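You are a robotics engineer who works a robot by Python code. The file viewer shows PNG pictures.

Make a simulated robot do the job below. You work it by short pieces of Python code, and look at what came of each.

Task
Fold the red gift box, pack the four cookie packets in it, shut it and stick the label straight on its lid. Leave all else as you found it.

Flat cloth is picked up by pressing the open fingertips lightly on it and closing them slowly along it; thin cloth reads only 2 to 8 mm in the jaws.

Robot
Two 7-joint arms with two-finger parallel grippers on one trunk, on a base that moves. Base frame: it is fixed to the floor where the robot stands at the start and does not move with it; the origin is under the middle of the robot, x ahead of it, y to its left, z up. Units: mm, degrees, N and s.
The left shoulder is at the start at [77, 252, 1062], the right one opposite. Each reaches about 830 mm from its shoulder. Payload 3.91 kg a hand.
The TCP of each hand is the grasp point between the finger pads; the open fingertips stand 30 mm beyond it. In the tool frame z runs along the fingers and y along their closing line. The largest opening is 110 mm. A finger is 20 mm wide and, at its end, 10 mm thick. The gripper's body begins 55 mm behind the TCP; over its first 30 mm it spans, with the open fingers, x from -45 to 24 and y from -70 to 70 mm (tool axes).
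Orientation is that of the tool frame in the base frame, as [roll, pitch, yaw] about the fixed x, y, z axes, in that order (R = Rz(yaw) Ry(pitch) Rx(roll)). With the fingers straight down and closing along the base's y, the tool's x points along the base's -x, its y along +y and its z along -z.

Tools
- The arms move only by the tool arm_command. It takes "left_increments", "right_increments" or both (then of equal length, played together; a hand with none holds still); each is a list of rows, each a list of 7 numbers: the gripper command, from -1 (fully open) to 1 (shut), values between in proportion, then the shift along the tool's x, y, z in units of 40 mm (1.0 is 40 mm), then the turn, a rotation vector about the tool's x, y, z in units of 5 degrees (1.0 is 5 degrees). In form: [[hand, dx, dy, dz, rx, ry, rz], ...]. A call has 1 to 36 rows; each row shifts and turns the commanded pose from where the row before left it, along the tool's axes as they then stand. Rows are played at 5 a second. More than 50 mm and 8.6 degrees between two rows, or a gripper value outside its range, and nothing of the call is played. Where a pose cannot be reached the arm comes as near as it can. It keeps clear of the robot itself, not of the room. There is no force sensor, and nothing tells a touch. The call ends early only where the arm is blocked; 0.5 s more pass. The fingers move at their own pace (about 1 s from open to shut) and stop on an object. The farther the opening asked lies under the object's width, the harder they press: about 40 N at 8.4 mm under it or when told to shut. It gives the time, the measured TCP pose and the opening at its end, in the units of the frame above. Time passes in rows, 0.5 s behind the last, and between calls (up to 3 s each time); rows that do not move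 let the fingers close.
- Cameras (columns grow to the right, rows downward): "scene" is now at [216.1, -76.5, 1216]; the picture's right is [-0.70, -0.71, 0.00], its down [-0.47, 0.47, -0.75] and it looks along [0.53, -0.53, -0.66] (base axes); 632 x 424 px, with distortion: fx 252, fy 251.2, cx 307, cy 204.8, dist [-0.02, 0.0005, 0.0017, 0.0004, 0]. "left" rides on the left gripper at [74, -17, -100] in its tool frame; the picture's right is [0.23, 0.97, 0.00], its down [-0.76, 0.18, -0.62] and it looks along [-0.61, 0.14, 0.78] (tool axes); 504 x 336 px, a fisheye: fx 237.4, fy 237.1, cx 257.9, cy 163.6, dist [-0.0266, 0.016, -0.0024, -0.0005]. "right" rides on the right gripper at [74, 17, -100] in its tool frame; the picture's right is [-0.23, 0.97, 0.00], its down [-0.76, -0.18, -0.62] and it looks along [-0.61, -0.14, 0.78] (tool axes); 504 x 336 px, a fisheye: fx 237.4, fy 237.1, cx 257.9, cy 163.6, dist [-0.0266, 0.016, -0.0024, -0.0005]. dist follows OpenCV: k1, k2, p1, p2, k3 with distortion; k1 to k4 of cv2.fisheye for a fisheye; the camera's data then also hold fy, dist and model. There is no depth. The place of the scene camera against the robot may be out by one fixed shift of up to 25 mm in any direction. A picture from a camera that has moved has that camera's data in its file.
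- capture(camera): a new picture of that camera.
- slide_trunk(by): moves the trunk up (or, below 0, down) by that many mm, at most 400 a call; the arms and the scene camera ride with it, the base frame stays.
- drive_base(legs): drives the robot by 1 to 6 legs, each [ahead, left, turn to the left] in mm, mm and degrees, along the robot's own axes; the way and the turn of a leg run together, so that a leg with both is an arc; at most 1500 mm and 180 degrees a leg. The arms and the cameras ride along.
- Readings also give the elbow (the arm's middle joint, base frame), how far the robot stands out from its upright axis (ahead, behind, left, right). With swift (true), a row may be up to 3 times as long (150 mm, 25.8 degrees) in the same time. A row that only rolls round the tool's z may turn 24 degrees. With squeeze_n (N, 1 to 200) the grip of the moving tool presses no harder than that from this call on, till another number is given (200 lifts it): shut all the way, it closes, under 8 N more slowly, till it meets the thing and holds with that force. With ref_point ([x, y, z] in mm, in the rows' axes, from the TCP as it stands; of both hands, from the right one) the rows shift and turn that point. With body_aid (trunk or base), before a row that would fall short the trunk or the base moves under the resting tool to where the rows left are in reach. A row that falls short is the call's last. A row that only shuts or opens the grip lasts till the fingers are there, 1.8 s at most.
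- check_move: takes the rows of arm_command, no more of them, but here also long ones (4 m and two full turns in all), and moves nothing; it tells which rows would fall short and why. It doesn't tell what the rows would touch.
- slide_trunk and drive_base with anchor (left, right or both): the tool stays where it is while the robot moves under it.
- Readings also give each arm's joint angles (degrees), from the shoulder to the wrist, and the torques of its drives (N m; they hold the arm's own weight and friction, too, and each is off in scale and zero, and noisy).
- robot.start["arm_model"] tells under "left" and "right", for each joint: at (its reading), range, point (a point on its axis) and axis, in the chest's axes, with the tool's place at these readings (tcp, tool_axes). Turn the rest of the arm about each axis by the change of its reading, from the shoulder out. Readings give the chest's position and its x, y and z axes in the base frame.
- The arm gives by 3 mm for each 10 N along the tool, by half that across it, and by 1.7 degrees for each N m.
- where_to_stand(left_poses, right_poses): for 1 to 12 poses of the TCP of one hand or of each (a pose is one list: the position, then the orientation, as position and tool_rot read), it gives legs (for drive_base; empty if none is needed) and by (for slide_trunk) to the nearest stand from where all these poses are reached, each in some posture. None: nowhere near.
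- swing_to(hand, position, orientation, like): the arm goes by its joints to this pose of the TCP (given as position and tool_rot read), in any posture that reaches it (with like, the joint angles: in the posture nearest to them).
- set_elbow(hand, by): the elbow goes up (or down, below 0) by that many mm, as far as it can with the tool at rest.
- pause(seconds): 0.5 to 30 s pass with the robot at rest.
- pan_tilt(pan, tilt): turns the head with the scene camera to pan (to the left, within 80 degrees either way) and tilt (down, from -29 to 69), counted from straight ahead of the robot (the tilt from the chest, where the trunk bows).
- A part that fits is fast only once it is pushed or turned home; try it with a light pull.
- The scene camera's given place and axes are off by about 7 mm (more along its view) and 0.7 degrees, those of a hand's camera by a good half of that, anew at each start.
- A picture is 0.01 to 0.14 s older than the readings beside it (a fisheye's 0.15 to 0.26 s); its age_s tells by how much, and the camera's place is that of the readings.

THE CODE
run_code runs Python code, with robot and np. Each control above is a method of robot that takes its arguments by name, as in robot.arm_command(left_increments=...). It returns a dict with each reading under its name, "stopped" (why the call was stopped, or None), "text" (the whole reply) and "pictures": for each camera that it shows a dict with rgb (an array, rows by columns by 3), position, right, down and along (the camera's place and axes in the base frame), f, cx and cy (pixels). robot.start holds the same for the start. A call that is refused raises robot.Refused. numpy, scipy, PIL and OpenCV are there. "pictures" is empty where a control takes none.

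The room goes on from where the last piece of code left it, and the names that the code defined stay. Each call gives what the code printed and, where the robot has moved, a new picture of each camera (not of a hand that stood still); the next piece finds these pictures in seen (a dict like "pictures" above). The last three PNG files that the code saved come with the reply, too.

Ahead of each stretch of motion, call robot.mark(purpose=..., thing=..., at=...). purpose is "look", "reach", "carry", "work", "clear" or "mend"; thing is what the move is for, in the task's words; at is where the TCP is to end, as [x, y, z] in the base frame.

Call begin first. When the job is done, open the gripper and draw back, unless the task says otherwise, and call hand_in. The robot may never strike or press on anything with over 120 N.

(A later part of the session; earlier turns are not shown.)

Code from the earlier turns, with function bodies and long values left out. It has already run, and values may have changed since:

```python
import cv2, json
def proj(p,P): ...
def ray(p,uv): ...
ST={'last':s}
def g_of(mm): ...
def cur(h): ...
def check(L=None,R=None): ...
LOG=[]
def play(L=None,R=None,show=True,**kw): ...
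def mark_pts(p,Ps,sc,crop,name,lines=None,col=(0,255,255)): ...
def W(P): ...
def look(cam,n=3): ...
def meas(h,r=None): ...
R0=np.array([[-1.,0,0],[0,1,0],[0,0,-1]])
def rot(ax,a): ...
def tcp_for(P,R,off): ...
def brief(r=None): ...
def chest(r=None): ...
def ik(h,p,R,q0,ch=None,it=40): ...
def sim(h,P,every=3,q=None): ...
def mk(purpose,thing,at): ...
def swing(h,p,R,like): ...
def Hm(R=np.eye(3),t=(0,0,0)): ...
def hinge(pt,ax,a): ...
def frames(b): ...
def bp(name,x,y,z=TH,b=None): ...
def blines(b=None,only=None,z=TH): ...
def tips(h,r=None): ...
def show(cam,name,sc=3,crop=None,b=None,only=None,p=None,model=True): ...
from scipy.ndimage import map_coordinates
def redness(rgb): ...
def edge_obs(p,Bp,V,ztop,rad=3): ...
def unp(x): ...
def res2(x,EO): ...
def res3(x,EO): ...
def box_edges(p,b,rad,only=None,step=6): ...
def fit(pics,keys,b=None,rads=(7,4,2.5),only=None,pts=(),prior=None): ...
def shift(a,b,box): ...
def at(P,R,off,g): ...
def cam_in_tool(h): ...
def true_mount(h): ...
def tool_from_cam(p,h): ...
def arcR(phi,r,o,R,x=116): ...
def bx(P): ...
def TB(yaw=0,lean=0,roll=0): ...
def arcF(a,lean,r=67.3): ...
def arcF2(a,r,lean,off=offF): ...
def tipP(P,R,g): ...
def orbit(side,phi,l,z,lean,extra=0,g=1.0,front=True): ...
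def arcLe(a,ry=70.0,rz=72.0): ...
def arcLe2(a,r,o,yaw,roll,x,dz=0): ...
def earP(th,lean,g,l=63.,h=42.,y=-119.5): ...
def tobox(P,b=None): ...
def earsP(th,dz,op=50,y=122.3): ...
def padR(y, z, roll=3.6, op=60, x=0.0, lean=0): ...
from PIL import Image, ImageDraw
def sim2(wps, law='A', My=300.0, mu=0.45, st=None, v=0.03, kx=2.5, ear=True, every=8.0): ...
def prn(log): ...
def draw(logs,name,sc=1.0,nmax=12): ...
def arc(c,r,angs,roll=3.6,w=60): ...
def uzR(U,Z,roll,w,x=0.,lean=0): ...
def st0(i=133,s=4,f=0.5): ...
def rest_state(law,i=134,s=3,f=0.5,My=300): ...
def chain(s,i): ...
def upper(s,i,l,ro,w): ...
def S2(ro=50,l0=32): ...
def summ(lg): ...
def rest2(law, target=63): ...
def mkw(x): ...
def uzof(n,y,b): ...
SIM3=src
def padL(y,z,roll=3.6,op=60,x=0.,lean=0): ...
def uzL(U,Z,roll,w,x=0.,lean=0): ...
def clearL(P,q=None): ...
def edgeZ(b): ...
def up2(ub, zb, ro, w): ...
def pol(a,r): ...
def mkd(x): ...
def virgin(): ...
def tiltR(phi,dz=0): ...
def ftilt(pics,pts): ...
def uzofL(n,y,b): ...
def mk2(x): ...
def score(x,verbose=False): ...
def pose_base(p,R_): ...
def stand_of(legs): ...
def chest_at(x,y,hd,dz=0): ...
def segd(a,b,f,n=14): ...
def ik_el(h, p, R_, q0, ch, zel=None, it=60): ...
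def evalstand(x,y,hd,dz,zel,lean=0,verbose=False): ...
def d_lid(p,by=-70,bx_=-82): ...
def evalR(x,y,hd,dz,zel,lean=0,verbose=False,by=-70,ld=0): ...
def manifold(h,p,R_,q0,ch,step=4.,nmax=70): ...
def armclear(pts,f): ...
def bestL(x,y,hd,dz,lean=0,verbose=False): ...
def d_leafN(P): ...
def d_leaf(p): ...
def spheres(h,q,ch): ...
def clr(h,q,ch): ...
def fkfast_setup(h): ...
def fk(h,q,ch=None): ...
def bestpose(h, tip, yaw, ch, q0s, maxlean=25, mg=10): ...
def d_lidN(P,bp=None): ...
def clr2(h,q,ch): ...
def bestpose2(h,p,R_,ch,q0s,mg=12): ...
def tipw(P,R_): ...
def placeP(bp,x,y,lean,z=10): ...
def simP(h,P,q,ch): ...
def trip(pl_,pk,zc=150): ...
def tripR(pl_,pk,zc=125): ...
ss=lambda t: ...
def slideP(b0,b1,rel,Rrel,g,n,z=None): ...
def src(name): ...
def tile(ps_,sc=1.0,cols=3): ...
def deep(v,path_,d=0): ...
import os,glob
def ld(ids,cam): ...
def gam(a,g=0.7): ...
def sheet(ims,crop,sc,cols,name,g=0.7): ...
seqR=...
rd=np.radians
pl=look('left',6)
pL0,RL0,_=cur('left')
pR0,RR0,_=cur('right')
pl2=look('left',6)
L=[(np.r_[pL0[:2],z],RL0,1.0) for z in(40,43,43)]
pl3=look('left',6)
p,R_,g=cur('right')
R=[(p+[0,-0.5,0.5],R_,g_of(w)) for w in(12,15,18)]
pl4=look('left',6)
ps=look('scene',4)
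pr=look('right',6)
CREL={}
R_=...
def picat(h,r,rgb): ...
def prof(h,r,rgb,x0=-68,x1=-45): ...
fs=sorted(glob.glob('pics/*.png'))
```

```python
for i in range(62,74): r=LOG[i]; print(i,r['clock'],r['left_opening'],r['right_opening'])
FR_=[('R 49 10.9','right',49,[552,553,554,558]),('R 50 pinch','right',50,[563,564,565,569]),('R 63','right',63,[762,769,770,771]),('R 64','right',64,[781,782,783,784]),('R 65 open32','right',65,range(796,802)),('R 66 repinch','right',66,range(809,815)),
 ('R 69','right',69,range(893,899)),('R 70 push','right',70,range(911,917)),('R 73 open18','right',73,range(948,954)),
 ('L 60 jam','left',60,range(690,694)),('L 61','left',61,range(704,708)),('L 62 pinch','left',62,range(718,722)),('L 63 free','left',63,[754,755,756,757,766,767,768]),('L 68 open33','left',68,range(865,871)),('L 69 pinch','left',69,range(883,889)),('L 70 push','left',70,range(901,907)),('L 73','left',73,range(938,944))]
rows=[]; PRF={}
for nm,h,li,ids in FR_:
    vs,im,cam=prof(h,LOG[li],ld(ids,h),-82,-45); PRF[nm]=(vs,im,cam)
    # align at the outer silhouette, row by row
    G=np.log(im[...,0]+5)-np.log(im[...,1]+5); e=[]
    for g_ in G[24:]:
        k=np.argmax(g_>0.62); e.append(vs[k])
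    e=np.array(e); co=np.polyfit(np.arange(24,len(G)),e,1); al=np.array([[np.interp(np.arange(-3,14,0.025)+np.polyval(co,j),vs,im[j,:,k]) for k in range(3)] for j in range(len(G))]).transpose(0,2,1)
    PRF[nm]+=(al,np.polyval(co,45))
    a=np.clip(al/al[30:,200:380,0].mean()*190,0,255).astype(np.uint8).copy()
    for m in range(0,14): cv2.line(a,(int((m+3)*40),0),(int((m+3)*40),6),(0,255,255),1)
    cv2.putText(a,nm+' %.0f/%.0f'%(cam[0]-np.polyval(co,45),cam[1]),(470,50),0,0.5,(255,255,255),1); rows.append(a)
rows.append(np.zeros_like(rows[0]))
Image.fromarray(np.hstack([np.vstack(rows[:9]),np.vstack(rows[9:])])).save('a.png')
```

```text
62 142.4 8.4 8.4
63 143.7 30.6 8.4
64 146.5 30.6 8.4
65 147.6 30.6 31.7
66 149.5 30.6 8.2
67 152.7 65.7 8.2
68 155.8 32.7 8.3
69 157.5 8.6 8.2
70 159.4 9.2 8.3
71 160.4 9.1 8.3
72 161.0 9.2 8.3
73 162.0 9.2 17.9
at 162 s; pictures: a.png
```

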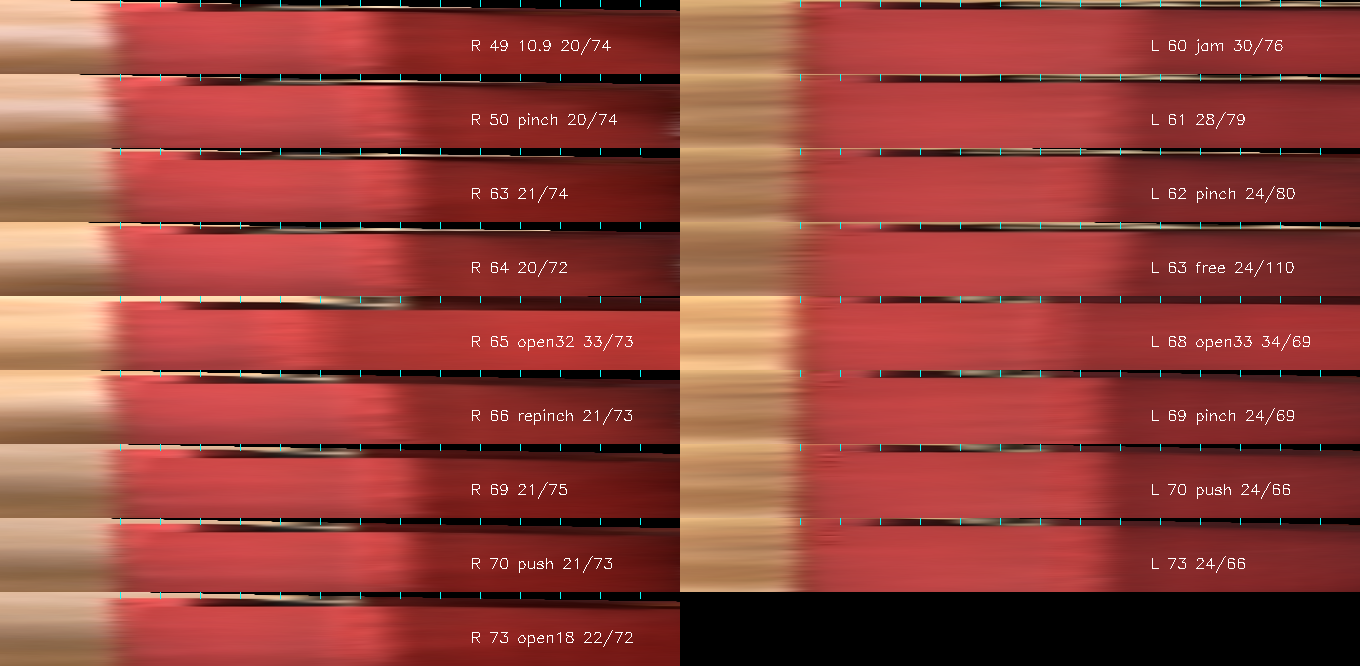

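```python
print(SIM3[SIM3.index("for m in range(3):\n                mx"):SIM3.index("Q[0]+=")])
OUT=[(-4,14.5,0,18),(-1,15,0,31),(-1,28,0,38),(-1,42,0,46),(-1,55,4,56),(-1,60,13,60),(-1,60,22,58),(-1,58,31,55),(-1,55,39,50),(-1,52,47,45),(-1,49,54,41),(-1,47,60,37)]
PRS=[(-2,42,60,37),(-3,37,60,37),(-4,32,60,37),(-5,27,60,37),(-6,22,60,37)]
for law,mu in(('B',1.0),('A',1.0),('B',0.5)):
    st=dict(a=[rd(90),rd(150),rd(265)],th0=[0]*3,mx=[rd(100),rd(62),rd(125)])
    lg,st=sim2(OUT+PRS+[OUT[-1]]+OUT[-2:0:-1],law,mu=mu,st=st,v=0.03,My=260,kx=3.5)
    print(law,mu,np.degrees(st['mx']).round())
    for e in lg:
        if e['end']: print('  ',e['k'],np.round(e['hand'][:2],1),'s%.0f j%.0f i%.0f'%(e['s'],e['i1'],e['i2']),np.round(e['f']),' '.join(e['info']))
```

```text
for m in range(3):
                mx[m]=max(mx[m],th[m])
                if law=='A': M[m]=My/0.785*(th[m]-mx[m]/2)
                elif law=='B': M[m]=My*max(-1,min(1,(th[m]-mx[m]/2)/max(mx[m]/2,0.08)))*(0.85+0.15*mx[m]/1.57)
                elif law=='D': M[m]=My/0.89*(th[m]-max(0,0.56*(mx[m]-0.35)))
                elif law=='F': M[m]=My/0.785*(th[m]-max(0,min(mx[m]/2,mx[m]-0.5)))
                elif law=='G':
                    r0=max(0,min(mx[m]/2,mx[m]-0.4)); M[m]=My*(th[m]-r0)/max(mx[m]-r0,0.4)*(0.8+0.2*mx[m]/1.57)
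                elif law=='H':
                    M[m]=My/0.6*(th[m]-max(0,min(1.6,mx[m]-0.6)))
                else: M[m]=My*(th[m]-mx[m]/2)/max(mx[m]/2,0.05)*math.sqrt(max(mx[m],0.1)/1.57)
            M[0]*=kb
            if th[0]>1.6: M[0]+=2e4*(th[0]-1.6)
            for m in(1,2):
                if th[m]>2.2: M[m]+=1e4*(th[m]-2.2)
            
B 1.0 [100.  80. 125.]
   1 [-1.1 15.5] s90 j55 i104 [-0.  1.] v1/0@74:1.5 c1/0@39:0.4 c2/2@68:2.5
   2 [-1.3 27.3] s90 j51 i99 [-1. -3.] v1/0@74:2.5 c1/0@51:0.4 c2/2@61:1.6
   3 [-1.4 41.1] s90 j45 i90 [-1. -3.] v1/0@74:2.1 c1/0@65:0.9 c2/2@56:1.2
   4 [-1.8 54.2] s89 j39 i77 [-3. -2.] c0/0@53:3.0 c2/2@56:0.6
   5 [-1.9 59. ] s89 j34 i67 [-3. -3.] c0/0@58:3.2
   6 [-2. 59.] s89 j31 i63 [-3. -3.] c0/0@58:3.5
   7 [-2.  58.7] s89 j31 i63 [-4.  3.] c0/0@58:3.5
   8 [-2.1 56.1] s89 j31 i63 [-4.  4.] c0/0@55:3.7
   9 [-2.1 53.2] s89 j31 i63 [-4.  4.] c0/0@52:3.9
   10 [-2.2 50.2] s88 j31 i63 [-4.  4.] c0/0@49:4.1
   11 [-2.5 49. ] s88 j32 i65 [-5.  7.] c0/0@48:6.9 c2/2@16:1.7
   12 [-2.9 44.7] s87 j39 i71 [-3.  9.] c0/0@44:2.1 c2/2@16:6.1
   13 [-3.4 40.9] s87 j47 i76 [-2. 13.] v2/1@6:6.2 c2/2@16:4.4
   14 [-4.5 39.6] s86 j53 i73 [-2. 26.] v2/1@6:17.9 c2/2@16:3.3
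   15 [-5.7 38.3] s85 j61 i69 [-3. 38.] v2/1@6:29.0 c2/2@16:2.1
   16 [-7.3 35.7] s83 j80 i55 [-4. 45.] v2/1@6:37.2
   17 [-2.1 45.7] s88 j44 i68 [-4. -4.] c0/0@45:4.1
   18 [-2.2 47.7] s88 j41 i64 [-4. -4.] c0/0@47:4.2
   19 [-2.1 50.7] s89 j40 i63 [-4. -4.] c0/0@50:4.1
   20 [-2.1 53.8] s89 j40 i63 [-4. -4.] c0/0@53:3.9
   21 [-2.  56.9] s89 j40 i62 [-4. -4.] c0/0@56:3.7
   22 [-2.  58.9] s89 j40 i62 [-3. -4.] c0/0@58:3.6
   23 [-2.  58.9] s89 j40 i62 [-3. -4.] c0/0@58:3.6
   24 [-1.9 56.1] s89 j45 i68 [-3.  4.] c0/0@55:2.5 c2/2@55:0.9
   25 [-1.5 43.3] s90 j54 i80 [-2.  4.] v1/0@74:1.7 c1/0@67:0.6 c2/2@54:1.9
   26 [-1.3 29.5] s90 j60 i88 [-1.  5.] v1/0@74:1.8 c2/2@58:2.2
   27 [-1.2 16.5] s90 j65 i95 [-1.  5.] v1/0@74:2.1 c2/2@66:2.3
A 1.0 [100.  81. 125.]
   1 [-1.2 15.2] s90 j70 i90 [-1.  1.] v1/0@74:2.1 c2/2@67:2.2
   2 [-1.4 27. ] s90 j64 i86 [-2. -3.] v1/0@74:2.8 c2/2@60:0.5
   3 [-1.6 40.9] s90 j56 i79 [-2. -3.] v1/0@74:2.5 c1/0@65:0.8 c2/2@55:0.9
   4 [-2. 54.] s89 j47 i69 [-3. -3.] c0/0@53:3.5 c2/2@55:0.5
   5 [-2.1 58.8] s89 j42 i64 [-4. -4.] c0/0@58:3.8
   6 [-2.1 58.8] s89 j41 i63 [-4. -4.] c0/0@58:3.9
   7 [-2.1 58.5] s89 j41 i63 [-4.  2.] c0/0@58:3.9
   8 [-2.2 56.2] s89 j41 i63 [-4.  4.] c0/0@55:4.0
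   9 [-2.2 53.2] s88 j41 i63 [-4.  4.] c0/0@52:4.2
   10 [-2.3 50.3] s88 j41 i63 [-5.  4.] c0/0@49:4.5
   11 [-2.4 48.4] s88 j41 i63 [-5.  4.] c0/0@47:4.6
   12 [-3.  44.1] s87 j47 i64 [-3.  7.] c0/0@43:1.6 c2/2@15:4.4
   13 [-3.8 39.7] s86 j56 i69 [-3.  9.] c0/0@39:1.0 v2/1@6:4.0 c2/2@17:2.5
   14 [-4.8 38.2] s85 j64 i64 [-3. 21.] v2/1@6:15.7 c2/2@17:0.9
   15 [-6.1 36.7] s83 j72 i59 [-4. 32.] v2/1@6:26.0
   16 [-6.9 35.3] s83 j79 i57 [-3. 44.] v2/1@6:36.9 e0/2@10:4.6
   17 [-2.2 45.6] s88 j45 i67 [-4. -5.] c0/0@45:4.5
   18 [-2.3 47.6] s88 j42 i64 [-4. -5.] c0/0@47:4.6
   19 [-2.2 50.6] s88 j41 i63 [-4. -5.] c0/0@50:4.5
   20 [-2.2 53.7] s89 j41 i62 [-4. -4.] c0/0@53:4.2
   21 [-2.1 56.8] s89 j41 i62 [-4. -4.] c0/0@56:4.0
   22 [-2.1 58.8] s89 j41 i62 [-4. -4.] c0/0@58:3.9
   23 [-2.1 58.8] s89 j41 i62 [-4. -4.] c0/0@58:3.9
   24 [-2.  56.2] s89 j47 i67 [-3.  4.] c0/0@55:2.8 c2/2@54:0.9
   25 [-1.6 43.5] s89 j56 i77 [-2.  5.] v1/0@74:2.3 c1/0@67:1.1 c2/2@53:2.1
   26 [-1.4 29.6] s90 j65 i84 [-1.  5.] v1/0@74:2.0 c2/2@58:2.4
   27 [-1.2 16.7] s90 j70 i89 [-1.  6.] v1/0@74:2.3 c2/2@66:2.5
B 0.5 [100.  62. 125.]
   1 [-1.1 15.3] s90 j55 i105 [-0.  1.] v1/0@74:2.0 c1/0@39:0.4 c2/2@69:2.5
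   2 [-1.3 27.5] s90 j50 i99 [-1. -2.] v1/0@74:3.0 c1/0@51:0.7 c2/2@61:2.4
   3 [-1.4 41.7] s90 j45 i90 [-1. -1.] v1/0@74:2.3 c1/0@66:1.2 c2/2@56:2.0
   4 [-1.8 54.8] s89 j39 i76 [-3. -1.] c0/0@54:2.6 c2/2@56:0.6
   5 [-1.9 59.5] s89 j34 i67 [-3. -2.] c0/0@58:3.2
   6 [-2.  59.5] s89 j31 i63 [-3. -2.] c0/0@59:3.5
   7 [-2.  58.5] s89 j31 i63 [-4.  2.] c0/0@57:3.6
   8 [-2.1 55.5] s89 j31 i63 [-4.  2.] c0/0@55:3.7
   9 [-2.1 52.6] s89 j31 i63 [-4.  2.] c0/0@52:3.9
   10 [-2.2 49.6] s88 j31 i63 [-4.  2.] c0/0@49:4.2
   11 [-2.4 48.5] s88 j32 i65 [-5.  5.] c0/0@47:6.4 c2/2@15:2.3
   12 [-2.8 44.2] s88 j40 i72 [-3.  7.] c0/0@43:1.8 c2/2@16:5.7
   13 [-4.  39.8] s85 j45 i80 [-4. 10.] c0/0@39:3.9 v2/1@6:3.6 c2/2@18:3.6
   14 [-5.8 37.5] s82 j49 i80 [-6. 19.] c0/0@37:6.9 v2/1@6:10.6 c2/2@21:3.8
   15 [-7.  35.4] s79 j52 i80 [-7. 28.] c0/0@35:8.3 v2/1@6:16.9 c2/2@24:6.2 e0/2@16:4.4
   16 [-7.2 34.7] s79 j56 i76 [-4. 42.] c0/0@34:6.3 v2/1@6:23.4 c2/2@24:10.8 v3/1@6:0.9 c3/1@6:2.2 e0/2@15:12.7
   17 [-2.1 46.4] s88 j35 i70 [-4. -2.] c0/0@45:3.8
   18 [-2.1 48.3] s88 j32 i65 [-4. -2.] c0/0@47:4.1
   19 [-2.1 51.4] s89 j31 i63 [-4. -2.] c0/0@50:4.0
   20 [-2.1 54.4] s89 j31 i63 [-4. -2.] c0/0@53:3.8
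   21 [-2.  57.4] s89 j31 i62 [-4. -2.] c0/0@56:3.6
   22 [-2.  59.4] s89 j31 i62 [-3. -2.] c0/0@58:3.5
   23 [-1.9 59.7] s89 j34 i67 [-3. -1.] c0/0@59:2.9 c2/2@55:0.6
   24 [-1.8 55.9] s89 j39 i75 [-3.  3.] c0/0@55:2.5 c2/2@55:1.4
   25 [-1.4 43.1] s90 j46 i88 [-1.  4.] v1/0@74:1.8 c1/0@67:0.9 c2/2@55:2.5
   26 [-1.2 29.2] s90 j51 i98 [-1.  4.] v1/0@74:2.1 c1/0@53:0.4 c2/2@60:2.8
   27 [-1.1 16.1] s90 j55 i105 [-0.  4.] v1/0@74:2.3 c1/0@40:0.4 c2/2@68:2.9
at 162 s; pictures: none, as the robot has not moved
```

```python
def press_try(ro,w,du,dz,law,mu,eu=0,kx=3.5,My=260,verbose=False,dw=0):
    e=np.array([np.cos(rd(ro)),np.sin(rd(ro))])
    z0=86-w*e[1]     # upper tip edge just above the free inner panel
    wp=[(-1+eu,z0+2,ro,w),(-1+eu,z0-10,ro,w),(-1+eu+du,z0-10-dz,ro,w+dw)]
    st=dict(a=[rd(89),rd(120),rd(182.5)],th0=[0]*3,mx=[rd(100),rd(62),rd(125)])
    lg,st=sim2(wp,law,mu=mu,st=st,v=0.02,My=My,kx=kx,every=3.)
    if verbose:
        for e in lg: print('  ',e['k'],np.round(e['hand'][:2],1),'s%.0f j%.0f i%.0f'%(e['s'],e['i1'],e['i2']),np.round(e['f']),' '.join(e['info']))
    e=lg[-1]; return '(j%.0f s%.0f f%.0f,%.0f)'%(np.degrees(st['mx'][1]),e['s'],*e['f'])
import time; t0=time.time()
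for ro,w in((66,32),(66,38),(72,44),(60,28)):
    for du in(-3,0,4):
        print(ro,w,du,[press_try(ro,w,du,24,law,mu) for law,mu in(('B',1.1),('B',0.8),('A',1.1),('G',1.1))],round(time.time()-t0))
press_try(66,34,0,24,'B',1.1,verbose=True)
```

```text
66 32 -3 ['(j90 s84 f-3,60)', '(j90 s84 f-3,60)', '(j88 s84 f-4,60)', '(j90 s84 f-3,60)'] 1
66 32 0 ['(j90 s85 f-9,61)', '(j95 s86 f-9,59)', '(j90 s86 f-9,61)', '(j90 s85 f-9,61)'] 2
66 32 4 ['(j62 s89 f-11,73)', '(j64 s89 f-12,71)', '(j69 s88 f-14,70)', '(j62 s89 f-11,73)'] 3
66 38 -3 ['(j90 s84 f-2,57)', '(j90 s84 f-2,57)', '(j89 s84 f-2,57)', '(j90 s84 f-2,57)'] 3
66 38 0 ['(j89 s86 f-8,58)', '(j94 s86 f-8,56)', '(j91 s86 f-8,58)', '(j90 s86 f-8,58)'] 4
66 38 4 ['(j62 s89 f-13,70)', '(j62 s89 f-13,68)', '(j69 s88 f-15,66)', '(j62 s89 f-13,69)'] 5
72 44 -3 ['(j89 s83 f-3,61)', '(j89 s83 f-3,61)', '(j88 s83 f-2,61)', '(j89 s83 f-3,61)'] 6
72 44 0 ['(j91 s85 f-8,62)', '(j91 s85 f-8,62)', '(j88 s84 f-8,63)', '(j91 s85 f-8,62)'] 7
72 44 4 ['(j62 s87 f-16,73)', '(j76 s86 f-17,68)', '(j80 s86 f-18,67)', '(j62 s87 f-16,73)'] 7
60 28 -3 ['(j90 s85 f-3,56)', '(j91 s85 f-3,56)', '(j89 s85 f-3,57)', '(j90 s85 f-3,56)'] 8
60 28 0 ['(j83 s86 f-8,60)', '(j90 s86 f-8,57)', '(j88 s86 f-8,58)', '(j84 s86 f-8,60)'] 9
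60 28 4 ['(j62 s91 f-8,70)', '(j62 s90 f-9,68)', '(j67 s90 f-10,67)', '(j62 s91 f-8,70)'] 9
   1 [-2.1 55.2] s89 j31 i63 [-4.  4.] c0/0@54:3.8
   1 [-2.2 52.2] s89 j31 i63 [-4.  4.] c0/0@51:4.0
   1 [-2.2 50.2] s88 j32 i63 [-4.  8.] c0/0@49:4.5 c2/2@10:2.9
   1 [-2.2 48.3] s88 j36 i68 [-4. 11.] c0/0@47:5.1 c2/2@10:5.9
   2 [-2.1 46.2] s88 j41 i73 [-4. 14.] c0/0@45:4.7 v2/1@6:2.3 c2/2@10:6.5
   2 [-2.2 45.5] s88 j44 i73 [-4. 22.] c0/0@45:5.7 v2/1@6:10.1 c2/2@10:5.1
   2 [-2.3 44.9] s88 j48 i71 [-5. 30.] c0/0@44:6.6 v2/1@6:17.0 c2/2@10:4.5
   2 [-2.5 44.2] s88 j52 i70 [-5. 38.] c0/0@43:7.7 v2/1@6:23.9 c2/2@10:3.8
   2 [-2.7 43.5] s87 j56 i68 [-6. 45.] c0/0@43:8.7 v2/1@6:30.8 c2/2@11:3.0
   2 [-2.8 42.7] s87 j60 i66 [-6. 52.] c0/0@42:9.5 v2/1@6:37.8 c2/2@11:2.1
   2 [-3.2 41.3] s86 j71 i59 [-8. 58.] c0/0@40:10.5 v2/1@6:44.0
   2 [-3.5 39.1] s86 j90 i50 [-9. 60.] c0/0@38:10.4 v2/1@6:46.1
at 162 s; pictures: none, as the robot has not moved
```

```python
def force(h,r,r0):
    q=np.array(r[h+'_joint angles']); a,Ra,pts,axs=fk(h,q,chest(r)); J=np.cross(axs,a-pts)/1000
    dt=np.array(r[h+'_joint torques'])-np.array(r0[h+'_joint torques']); w=np.array([1,1,1,1,3,3,3.])
    return np.linalg.lstsq(J*w[:,None],dt*w,rcond=None)[0]
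print(force('right',LOG[70],LOG[72]),force('left',LOG[70],LOG[72]))
p,R_,g=cur('right')
R=[(p+[0,0,2],R_,g_of(12)),(p+[0,0,3],R_,g_of(4)),(p+[0,0,3],R_,1.0),(p+[0,0,3],R_,1.0),(p+[0,0,3],R_,1.0)]
mk('mend','red gift box: right inner panel',R[-1][0])
r=play(None,R,squeeze_n=35)
piv=np.array([-81,-70.4-123,0]); pL0,RL0,_=cur('left'); pR0,RR0,_=cur('right')
def tl(p,R_,phi,d=0):
    Q=rot('x',phi); return (piv+Q@(p-[0,0,d]-piv),Q@R_,1.0)
L=[tl(pL0,RL0,f) for f in(3,8,13,17,18)]; R=[tl(pR0,RR0,f,d) for f,d in((3,1),(8,2),(13,2),(17,2),(18,3),(18,7),(18,11),(18,15),(18,18),(18,18))]
print(check(L,R)['text'])
```

```text
[  1.87   3.77 -21.35] [  0.63  -2.31 -14.53]
["right joints allow a turn about the tool's z of: [290.0, -60.0]"]
left pos [-79.3  49.9  44.5] open 9.2 err [1.7 1.5 1.5] [-0.3  0.  -0. ] J [128.5, 24.3, -95.0, 110.6, -85.4, 85.5, -92.4] elb [-123.  355.  253.] tq [16.16, -0.03, 6.54, 0.07, 0.2, -0.05, -0.1]
right pos [ -81.1 -189.4   47.7] open 8.4 err [0.9 0.6 0.2] [-0.5 -0.1  0.1] J [138.2, 43.9, -106.4, 118.9, -82.5, 80.6, -109.0] elb [-209. -465.  285.] tq [16.26, -1.41, 8.15, -1.33, 0.04, -0.27, -0.02]
every row is in reach
at 163 s; pictures: scene, right
```

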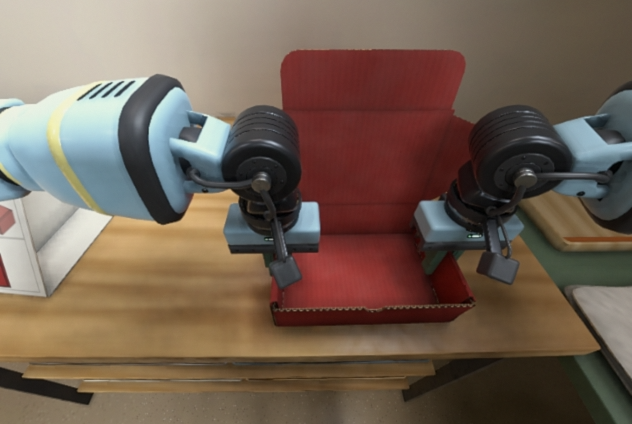

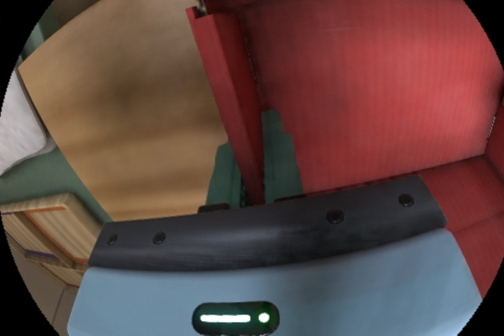

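```python
mk('mend','red gift box: right inner panel',R[-1][0])
R0_=ST['last']
r=play(L,R)
def spine(items,name='a.png'):
    rows=[]
    for nm,h,r_,rgb in items:
        vs,im,cam=prof(h,r_,rgb,-82,-45) if r_ is not None else (None,)*3
        G=np.log(im[...,0]+5)-np.log(im[...,1]+5); e=np.array([vs[np.argmax(g_>0.62)] for g_ in G[24:]]); co=np.polyfit(np.arange(24,len(G)),e,1)
        al=np.array([[np.interp(np.arange(-3,14,0.025)+np.polyval(co,j),vs,im[j,:,k]) for k in range(3)] for j in range(len(G))]).transpose(0,2,1)
        a=np.clip(al/al[30:,200:380,0].mean()*190,0,255).astype(np.uint8).copy()
        for m in range(0,14): cv2.line(a,(int((m+3)*40),0),(int((m+3)*40),6),(0,255,255),1)
        cv2.putText(a,nm,(500,50),0,0.5,(255,255,255),1); rows.append(a)
    Image.fromarray(np.vstack(rows)).save(name)
pl5=look('left',6); pr5=look('right',6); ps=look('scene',2)
print('force',force('right',r,R0_),force('left',r,R0_)); t_,R_=meas('right'); print('in box frame',rot('x',-18)@(t_-piv),'was',meas('right',R0_)[0]-piv)
sheet([ld(range(911,917),'right'),pr5['rgb'].astype(float)],(170,0,300,130),5,2,'b.png',0.6)
sheet([p_['rgb'].astype(float) for p_ in(pl3,pl5)],(5,95,50,170),10,2,'s.png',0.6)
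```

```text
["left joints allow a turn about the tool's z of: [80.0, -280.0]", "right joints allow a turn about the tool's z of: [300.0, -50.0]"]
left pos [-80.5  25.7 116.6] open 9.3 err [0.5 2.4 1. ] [0.1 0.2 0.3] J [141.1, 9.3, -98.8, 97.1, -72.4, 100.4, -92.9] elb [-123.  273.  327.] tq [17.05, -0.53, 7.53, -1.38, 0.3, -0.92, -0.14]
right pos [ -81.5 -202.2   42.5] open 8.5 err [ 0.5 -2.9 13.4] [-0.1 -0.3 -0. ] J [133.2, 56.1, -103.3, 119.7, -77.6, 67.7, -121.4] elb [-257. -511.  253.] tq [3.43, -5.45, -0.56, 1.81, -0.01, -1.58, -0.03]
force [  3.34  16.01 -34.2 ] [ 1.03 -4.59  1.66]
in box frame [-0.53  4.77 43.14] was [-0.08  4.04 47.7 ]
at 165 s; pictures: scene, right, left, b.png, s.png
```

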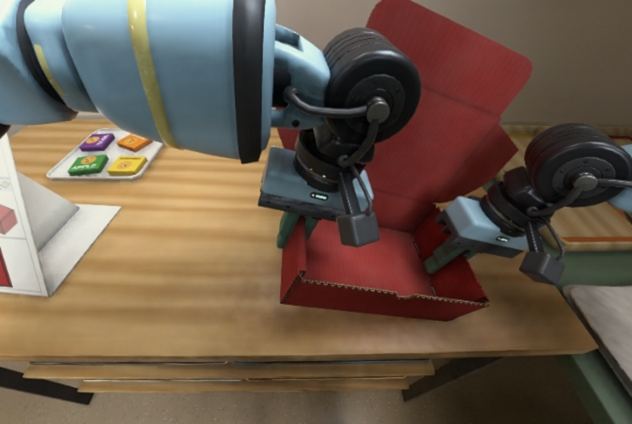

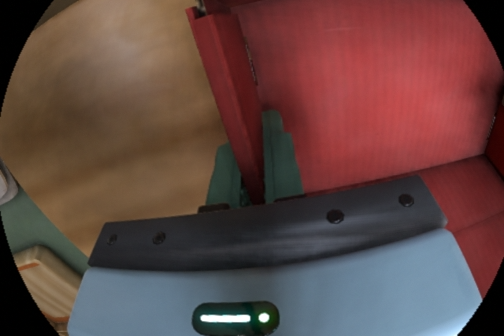

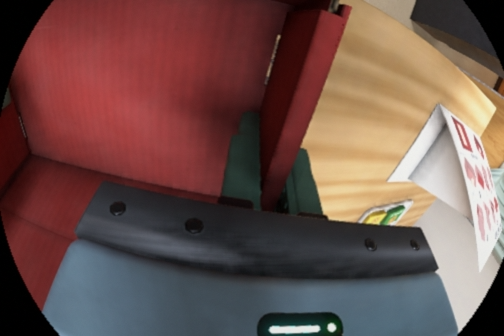

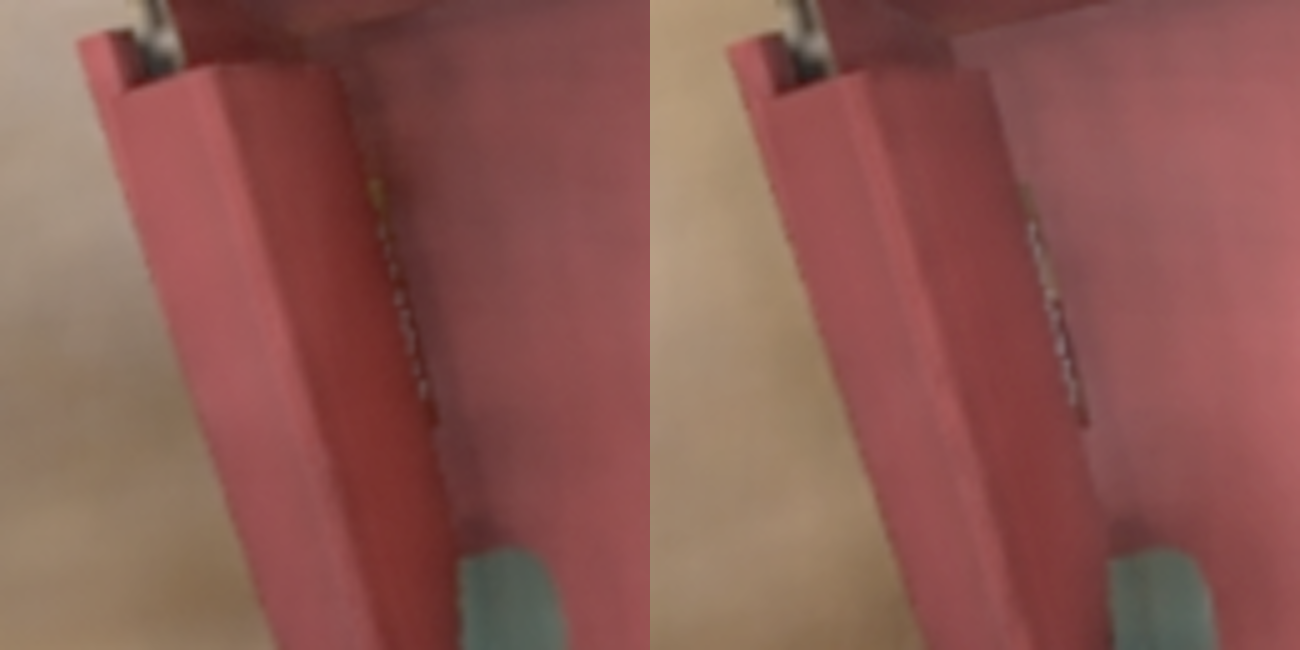

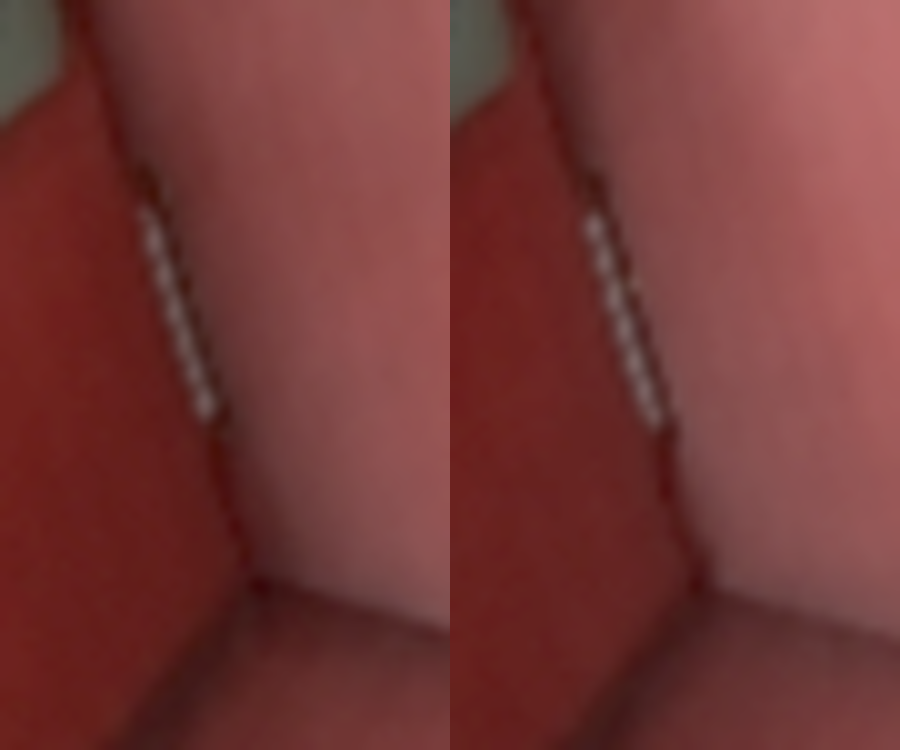

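```python
R=[tl(pR0,RR0,18,d) for d in(22,26,29,31,31,31)]
r=play(None,R)
pl6=look('left',6); pr6=look('right',6)
print('force',force('right',r,R0_)); t_,R_=meas('right'); print('in box frame',rot('x',-18)@(t_-piv))
sheet([p_['rgb'].astype(float) for p_ in(pr5,pr6)],(170,0,300,130),5,2,'b.png',0.6)
sheet([p_['rgb'].astype(float) for p_ in(pl3,pl5,pl6)],(5,95,50,170),10,3,'s.png',0.6)
```

```text
["right joints allow a turn about the tool's z of: [300.0, -50.0]"]
left pos [-81.6  27.1 116.1] open 9.3 err [-0.6  3.8  0.5] [0.3 0.3 0.5] J [141.2, 9.2, -98.8, 97.2, -72.3, 100.6, -92.7] elb [-123.  272.  325.] tq [17.03, 0.1, 7.51, -1.69, 0.21, -1.06, -0.12]
right pos [ -80.3 -198.1   33.6] open 8.6 err [ 1.7 -2.9 16.9] [ 0.2 -1.1 -0.2] J [132.0, 55.7, -103.7, 120.1, -79.6, 66.1, -120.4] elb [-253. -513.  252.] tq [0.97, -6.35, -2.22, 1.71, 0.16, -1.07, 0.04]
force [  2.06  16.56 -39.69]
in box frame [ 0.71  5.9  33.41]
at 167 s; pictures: scene, right, b.png, s.png
```

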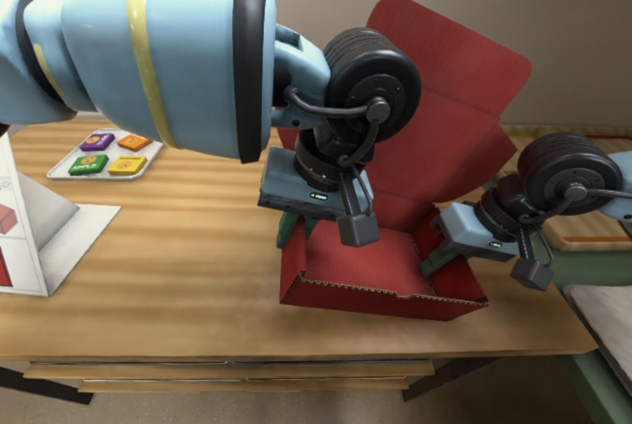

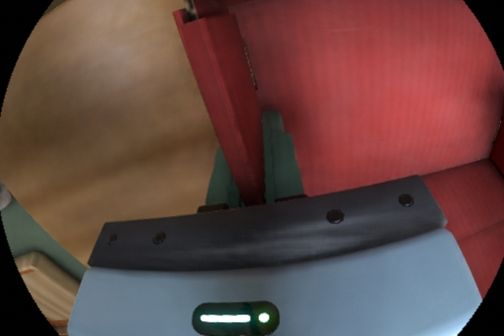

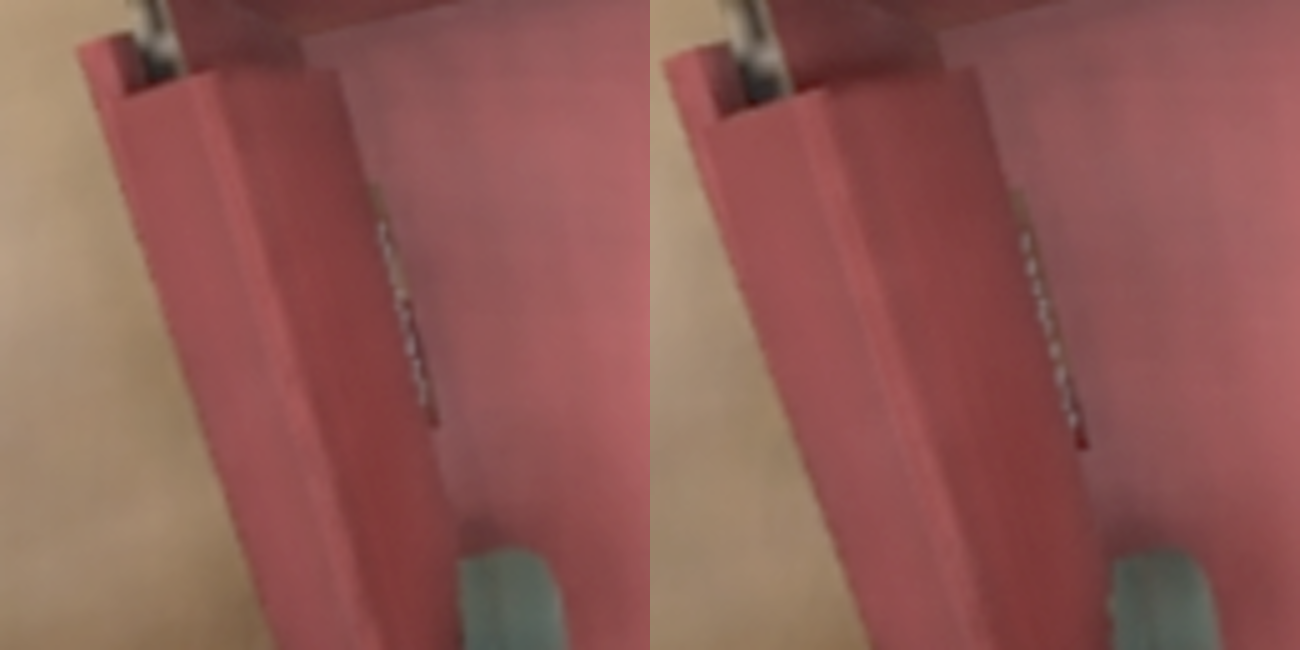

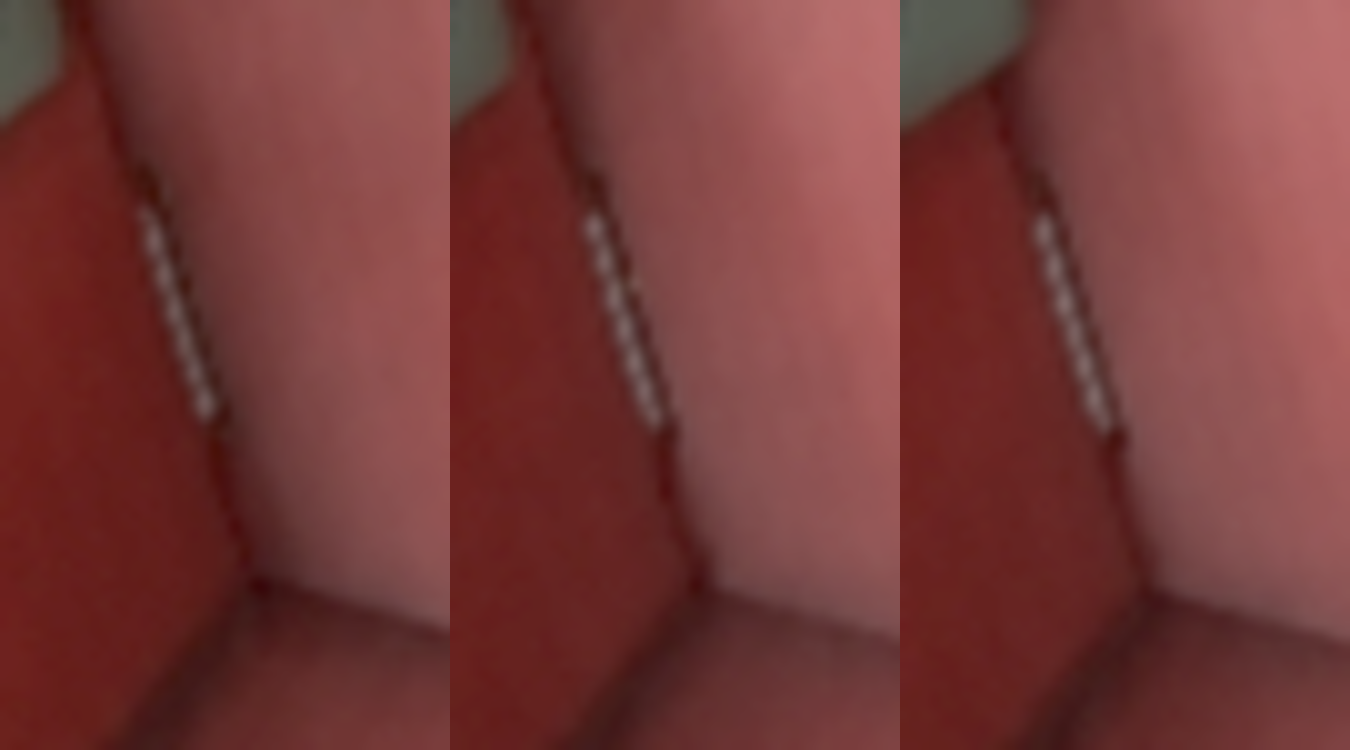

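```python
t_,R_=meas('right'); c=R_.T@(pr6['position']-t_)
for uv in[(258,204),(150,216),(350,189),(95,224),(420,177)]:
    d=ray(pr6,uv); d=d[1] if isinstance(d,tuple) else d; d=R_.T@np.ravel(d); cc=np.array([74,17,-100.])
    print(uv,[np.round(cc+d*(z-cc[2])/d[2],1) for z in(-55,-58,-62)])
def body_lines(t_,R_):
    o=[]
    for z in(-55,-85): o.append(np.array([(24,-55,z),(24,55,z),(-45,55,z),(-45,-55,z),(24,-55,z)],float)@R_.T+t_)
    o.append(np.array([(74,17,-100),(0,0,-100),(0,0,30)],float)@R_.T+t_)
    return o
q,_,_=picat('left',LOG[67],ld(range(846,856),'left')); t1,R1=meas('right',LOG[67])
q['rgb']=gam(q['rgb'],0.7); mark_pts(q,None,9,(5,0,165,110),'a.png',body_lines(t1,R1))
ps=look('scene',8); ps2=dict(ps,rgb=gam(ps['rgb'].astype(float),0.7)); t1,R1=meas('left')
mark_pts(ps2,None,6,(240,120,400,270),'b.png',body_lines(t1,R1))
ps3=dict(ps,rgb=gam(ld(range(856,864),'scene'),0.7)); t1,R1=meas('left',LOG[67])
mark_pts(ps3,None,6,(90,150,290,290),'c.png',body_lines(t1,R1))
```

```text
(258, 204) [array([ 24.5,   5.9, -55. ]), array([ 27.8,   6.7, -58. ]), array([ 32.2,   7.7, -62. ])]
(150, 216) [array([ 25. , -30.7, -55. ]), array([ 28.3, -27.5, -58. ]), array([ 32.6, -23.3, -62. ])]
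(350, 189) [array([ 24.1,  32.6, -55. ]), array([ 27.4,  31.6, -58. ]), array([ 31.9,  30.2, -62. ])]
(95, 224) [array([ 22.8, -62.1, -55. ]), array([ 26.2, -56.8, -58. ]), array([ 30.8, -49.8, -62. ])]
(420, 177) [array([ 22.6,  57.1, -55. ]), array([ 26. ,  54.4, -58. ]), array([ 30.6,  50.8, -62. ])]
at 167 s; pictures: a.png, b.png, c.png
```

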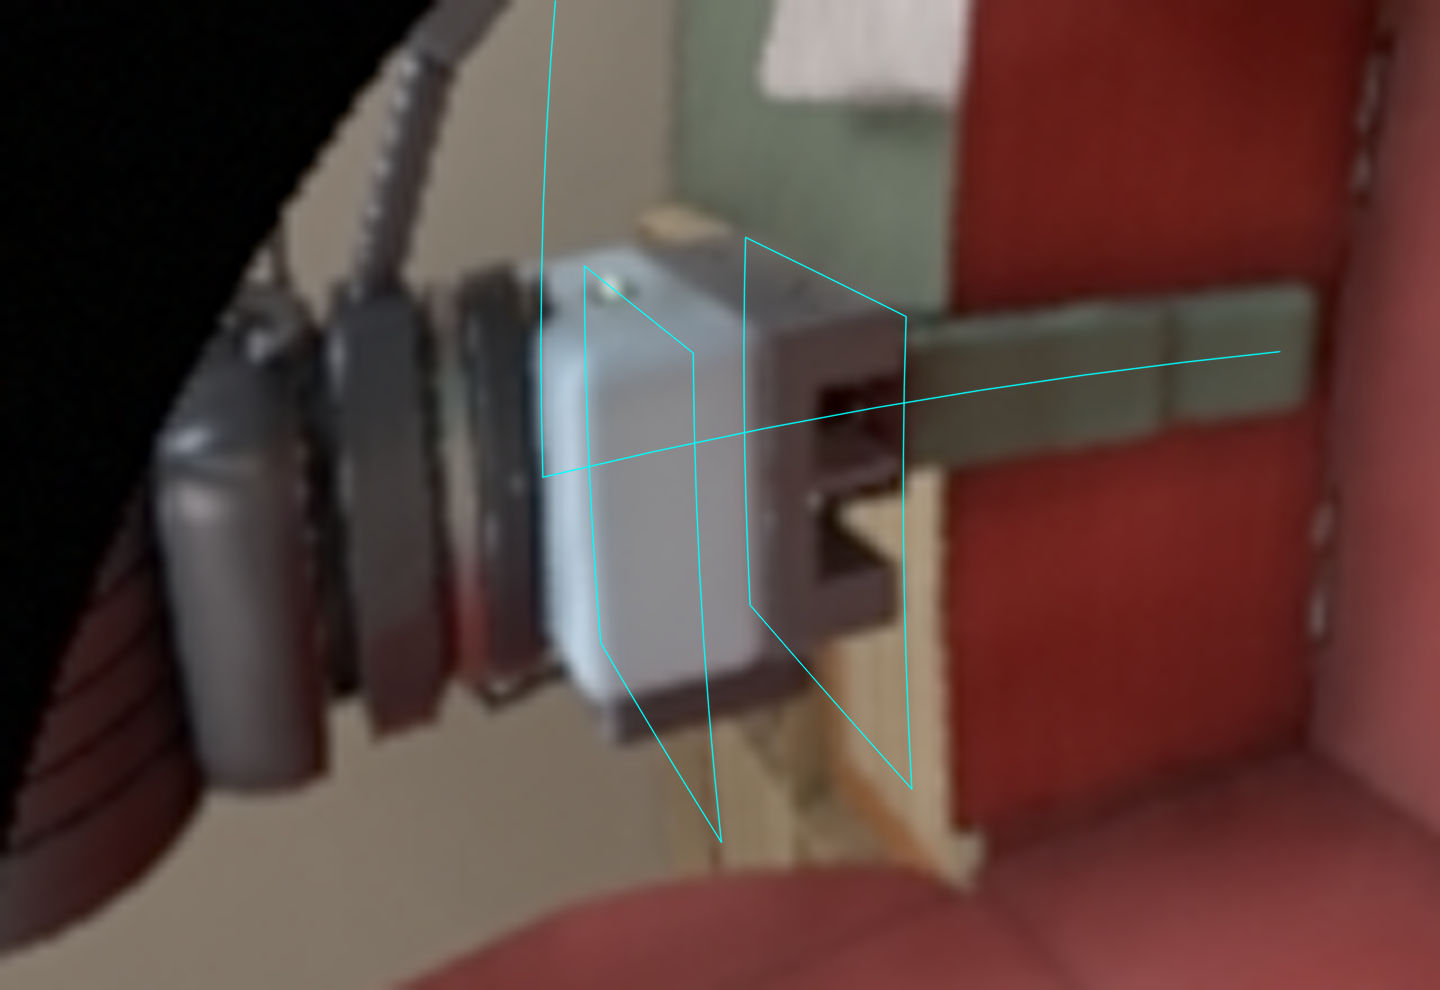

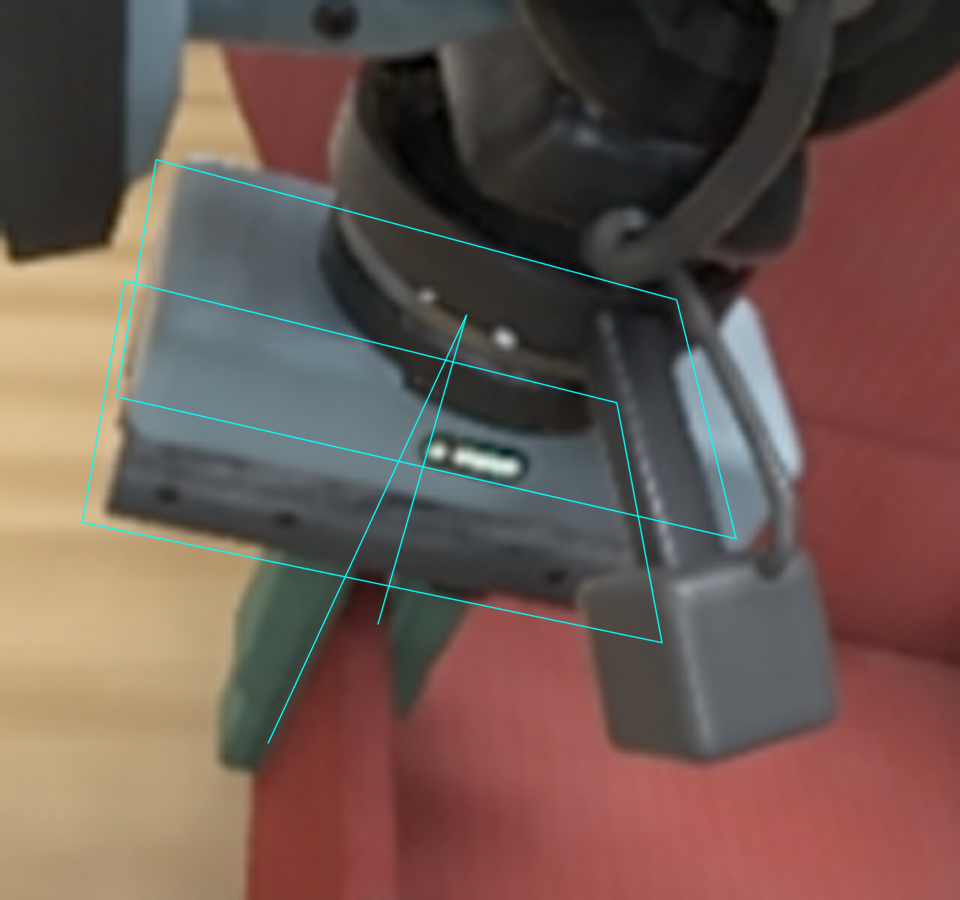

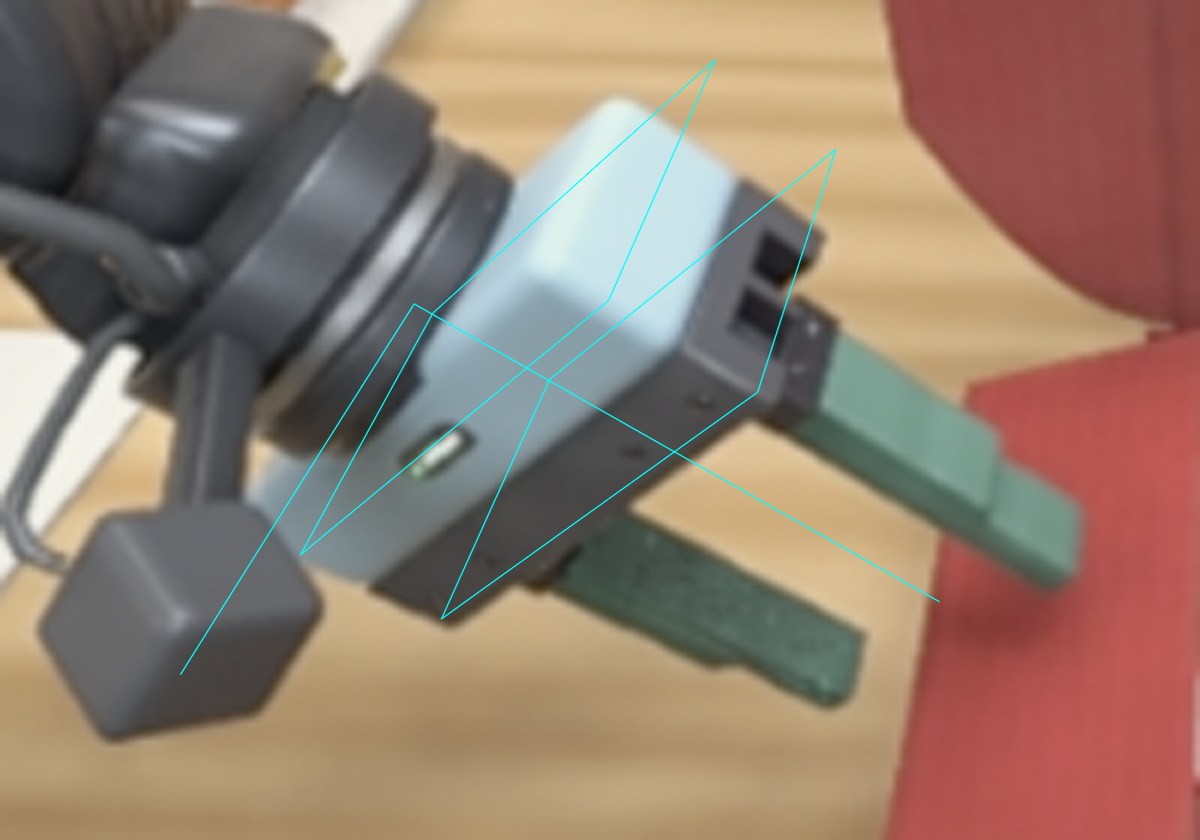

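```python
Q18=rot('x',18); O18=piv+Q18@np.array([0.5,2.6,0])      # (u=0, z=0) of the right wall, tipped box
def palmP(rho,lam,h,xt,w=None,O=None,Q=None,sg=1,dw=0):
    O=O18 if O is None else O; Q=Q18 if Q is None else Q
    w=w or (9.5+h*np.sin(rd(rho)))/np.cos(rd(rho))+dw
    Rr=rot('x',-sg*rho); Rl=rot('y',-lam)@R0
    low=np.array([0,-1.3*sg,75.5])+Rr@np.array([xt,sg*w/2,-h])        # midway between the pads, at the tips' lowest edge
    Rb=Rr@Rl; tcp=low-Rb@np.array([10 if lam>0 else 0,0,30.])*[1,1,1]
    if lam>0: tcp=tcp+[-10*min(1,1),0,0]
    return (O+Q@tcp,Q@Rb,g_of(w))
ROWS=[(0,0,72,0),(3,5,64,1),(6,11,58,2),(9,17,54,4),(12,23,52,6),(15,29,51,8),(17,33,51,9),(18,35,52,10)]
PP=[palmP(*q,dw=1 if i<7 else 0) for i,q in enumerate(ROWS)]
def inbox(p): return Q18.T@(p-O18)
for (p,R_,g),q in zip(PP+[palmP(18,35,60,10)],ROWS+[(18,35,60,10)]):
    cam=inbox(p+R_@[78,17,-104]); pe=inbox(p+R_@[24,-6,-55]); w=(1-g)*55; tipc=inbox(p+R_@[10,w/2+10,30]); pe2=inbox(p+R_@[24,57,-55]); pe3=inbox(p+R_@[24,57,-85])
    print(q,'w %.1f'%w,'tcp',np.round(inbox(p),1),'cam',np.round(cam),'d %.0f'%np.hypot(cam[0]+87,cam[2]-73),'edge',np.round(pe),'end',np.round(pe2),np.round(pe3),'tip',np.round(tipc,1))
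print(inbox(meas('right')[0])); print(check(None,PP+[palmP(18,35,72,10,w=27),palmP(18,35,85,10,w=27)])['text'])
o=simP('right',PP,np.array(ST['last']['right_joint angles']),chest()); print(np.round(o[-1][0]),o[-1][1],np.round(o[-1][3]))
```

```text
(0, 0, 72, 0) w 10.5 tcp [ 0.   3.9 33.5] cam [-78.  21. 138.] d 65 edge [-24.  -2.  89.] end [-24.  61.  89.] [-24.  61. 119.] tip [-10.   19.2   3.5]
(3, 5, 64, 1) w 13.9 tcp [-1.7  3.9 41.9] cam [-88.  26. 138.] d 65 edge [-30.   1.  95.] end [-30.  64.  92.] [-33.  65. 121.] tip [-9.  19.2 10.3]
(6, 11, 58, 2) w 16.6 tcp [-3.9  4.2 48.1] cam [-100.   30.  133.] d 62 edge [-38.   3.  98.] end [-38.  66.  91.] [-44.  69. 121.] tip [-8.  19.1 15. ]
(9, 17, 54, 4) w 19.2 tcp [-5.2  4.7 51.9] cam [-110.   33.  125.] d 57 edge [-44.   6.  98.] end [-44.  68.  88.] [-53.  73. 116.] tip [-6.  19.1 17.6]
(12, 23, 52, 6) w 21.8 tcp [-6.5  5.1 53.2] cam [-119.   35.  114.] d 52 edge [-50.   8.  95.] end [-50.  69.  82.] [-62.  75. 109.] tip [-4. 19. 18.]
(15, 29, 51, 8) w 24.5 tcp [-7.8  5.4 53.1] cam [-126.   36.  100.] d 48 edge [-55.   9.  90.] end [-55.  70.  74.] [-70.  77.  99.] tip [-2.  18.8 17.3]
(17, 33, 51, 9) w 26.5 tcp [-9.   5.4 52.1] cam [-131.   35.   90.] d 47 edge [-59.   9.  85.] end [-59.  70.  67.] [-75.  77.  91.] tip [-1.  18.7 16. ]
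(18, 35, 52, 10) w 26.9 tcp [-9.   4.8 50.7] cam [-133.   33.   84.] d 47 edge [-60.   9.  82.] end [-60.  69.  63.] [-77.  76.  86.] tip [ 0.  17.7 14.6]
(18, 35, 60, 10) w 29.5 tcp [-9.   3.5 42.7] cam [-133.   32.   76.] d 46 edge [-60.   8.  74.] end [-60.  67.  55.] [-77.  75.  78.] tip [ 0.  17.7  6.2]
[ 0.21  3.3  33.41]
every row is in reach
[ 137.   52. -111.  143. -127.   78.  -85.] 1.8425161090157264e-13 [-241. -500.  274.]
at 167 s; pictures: scene
```

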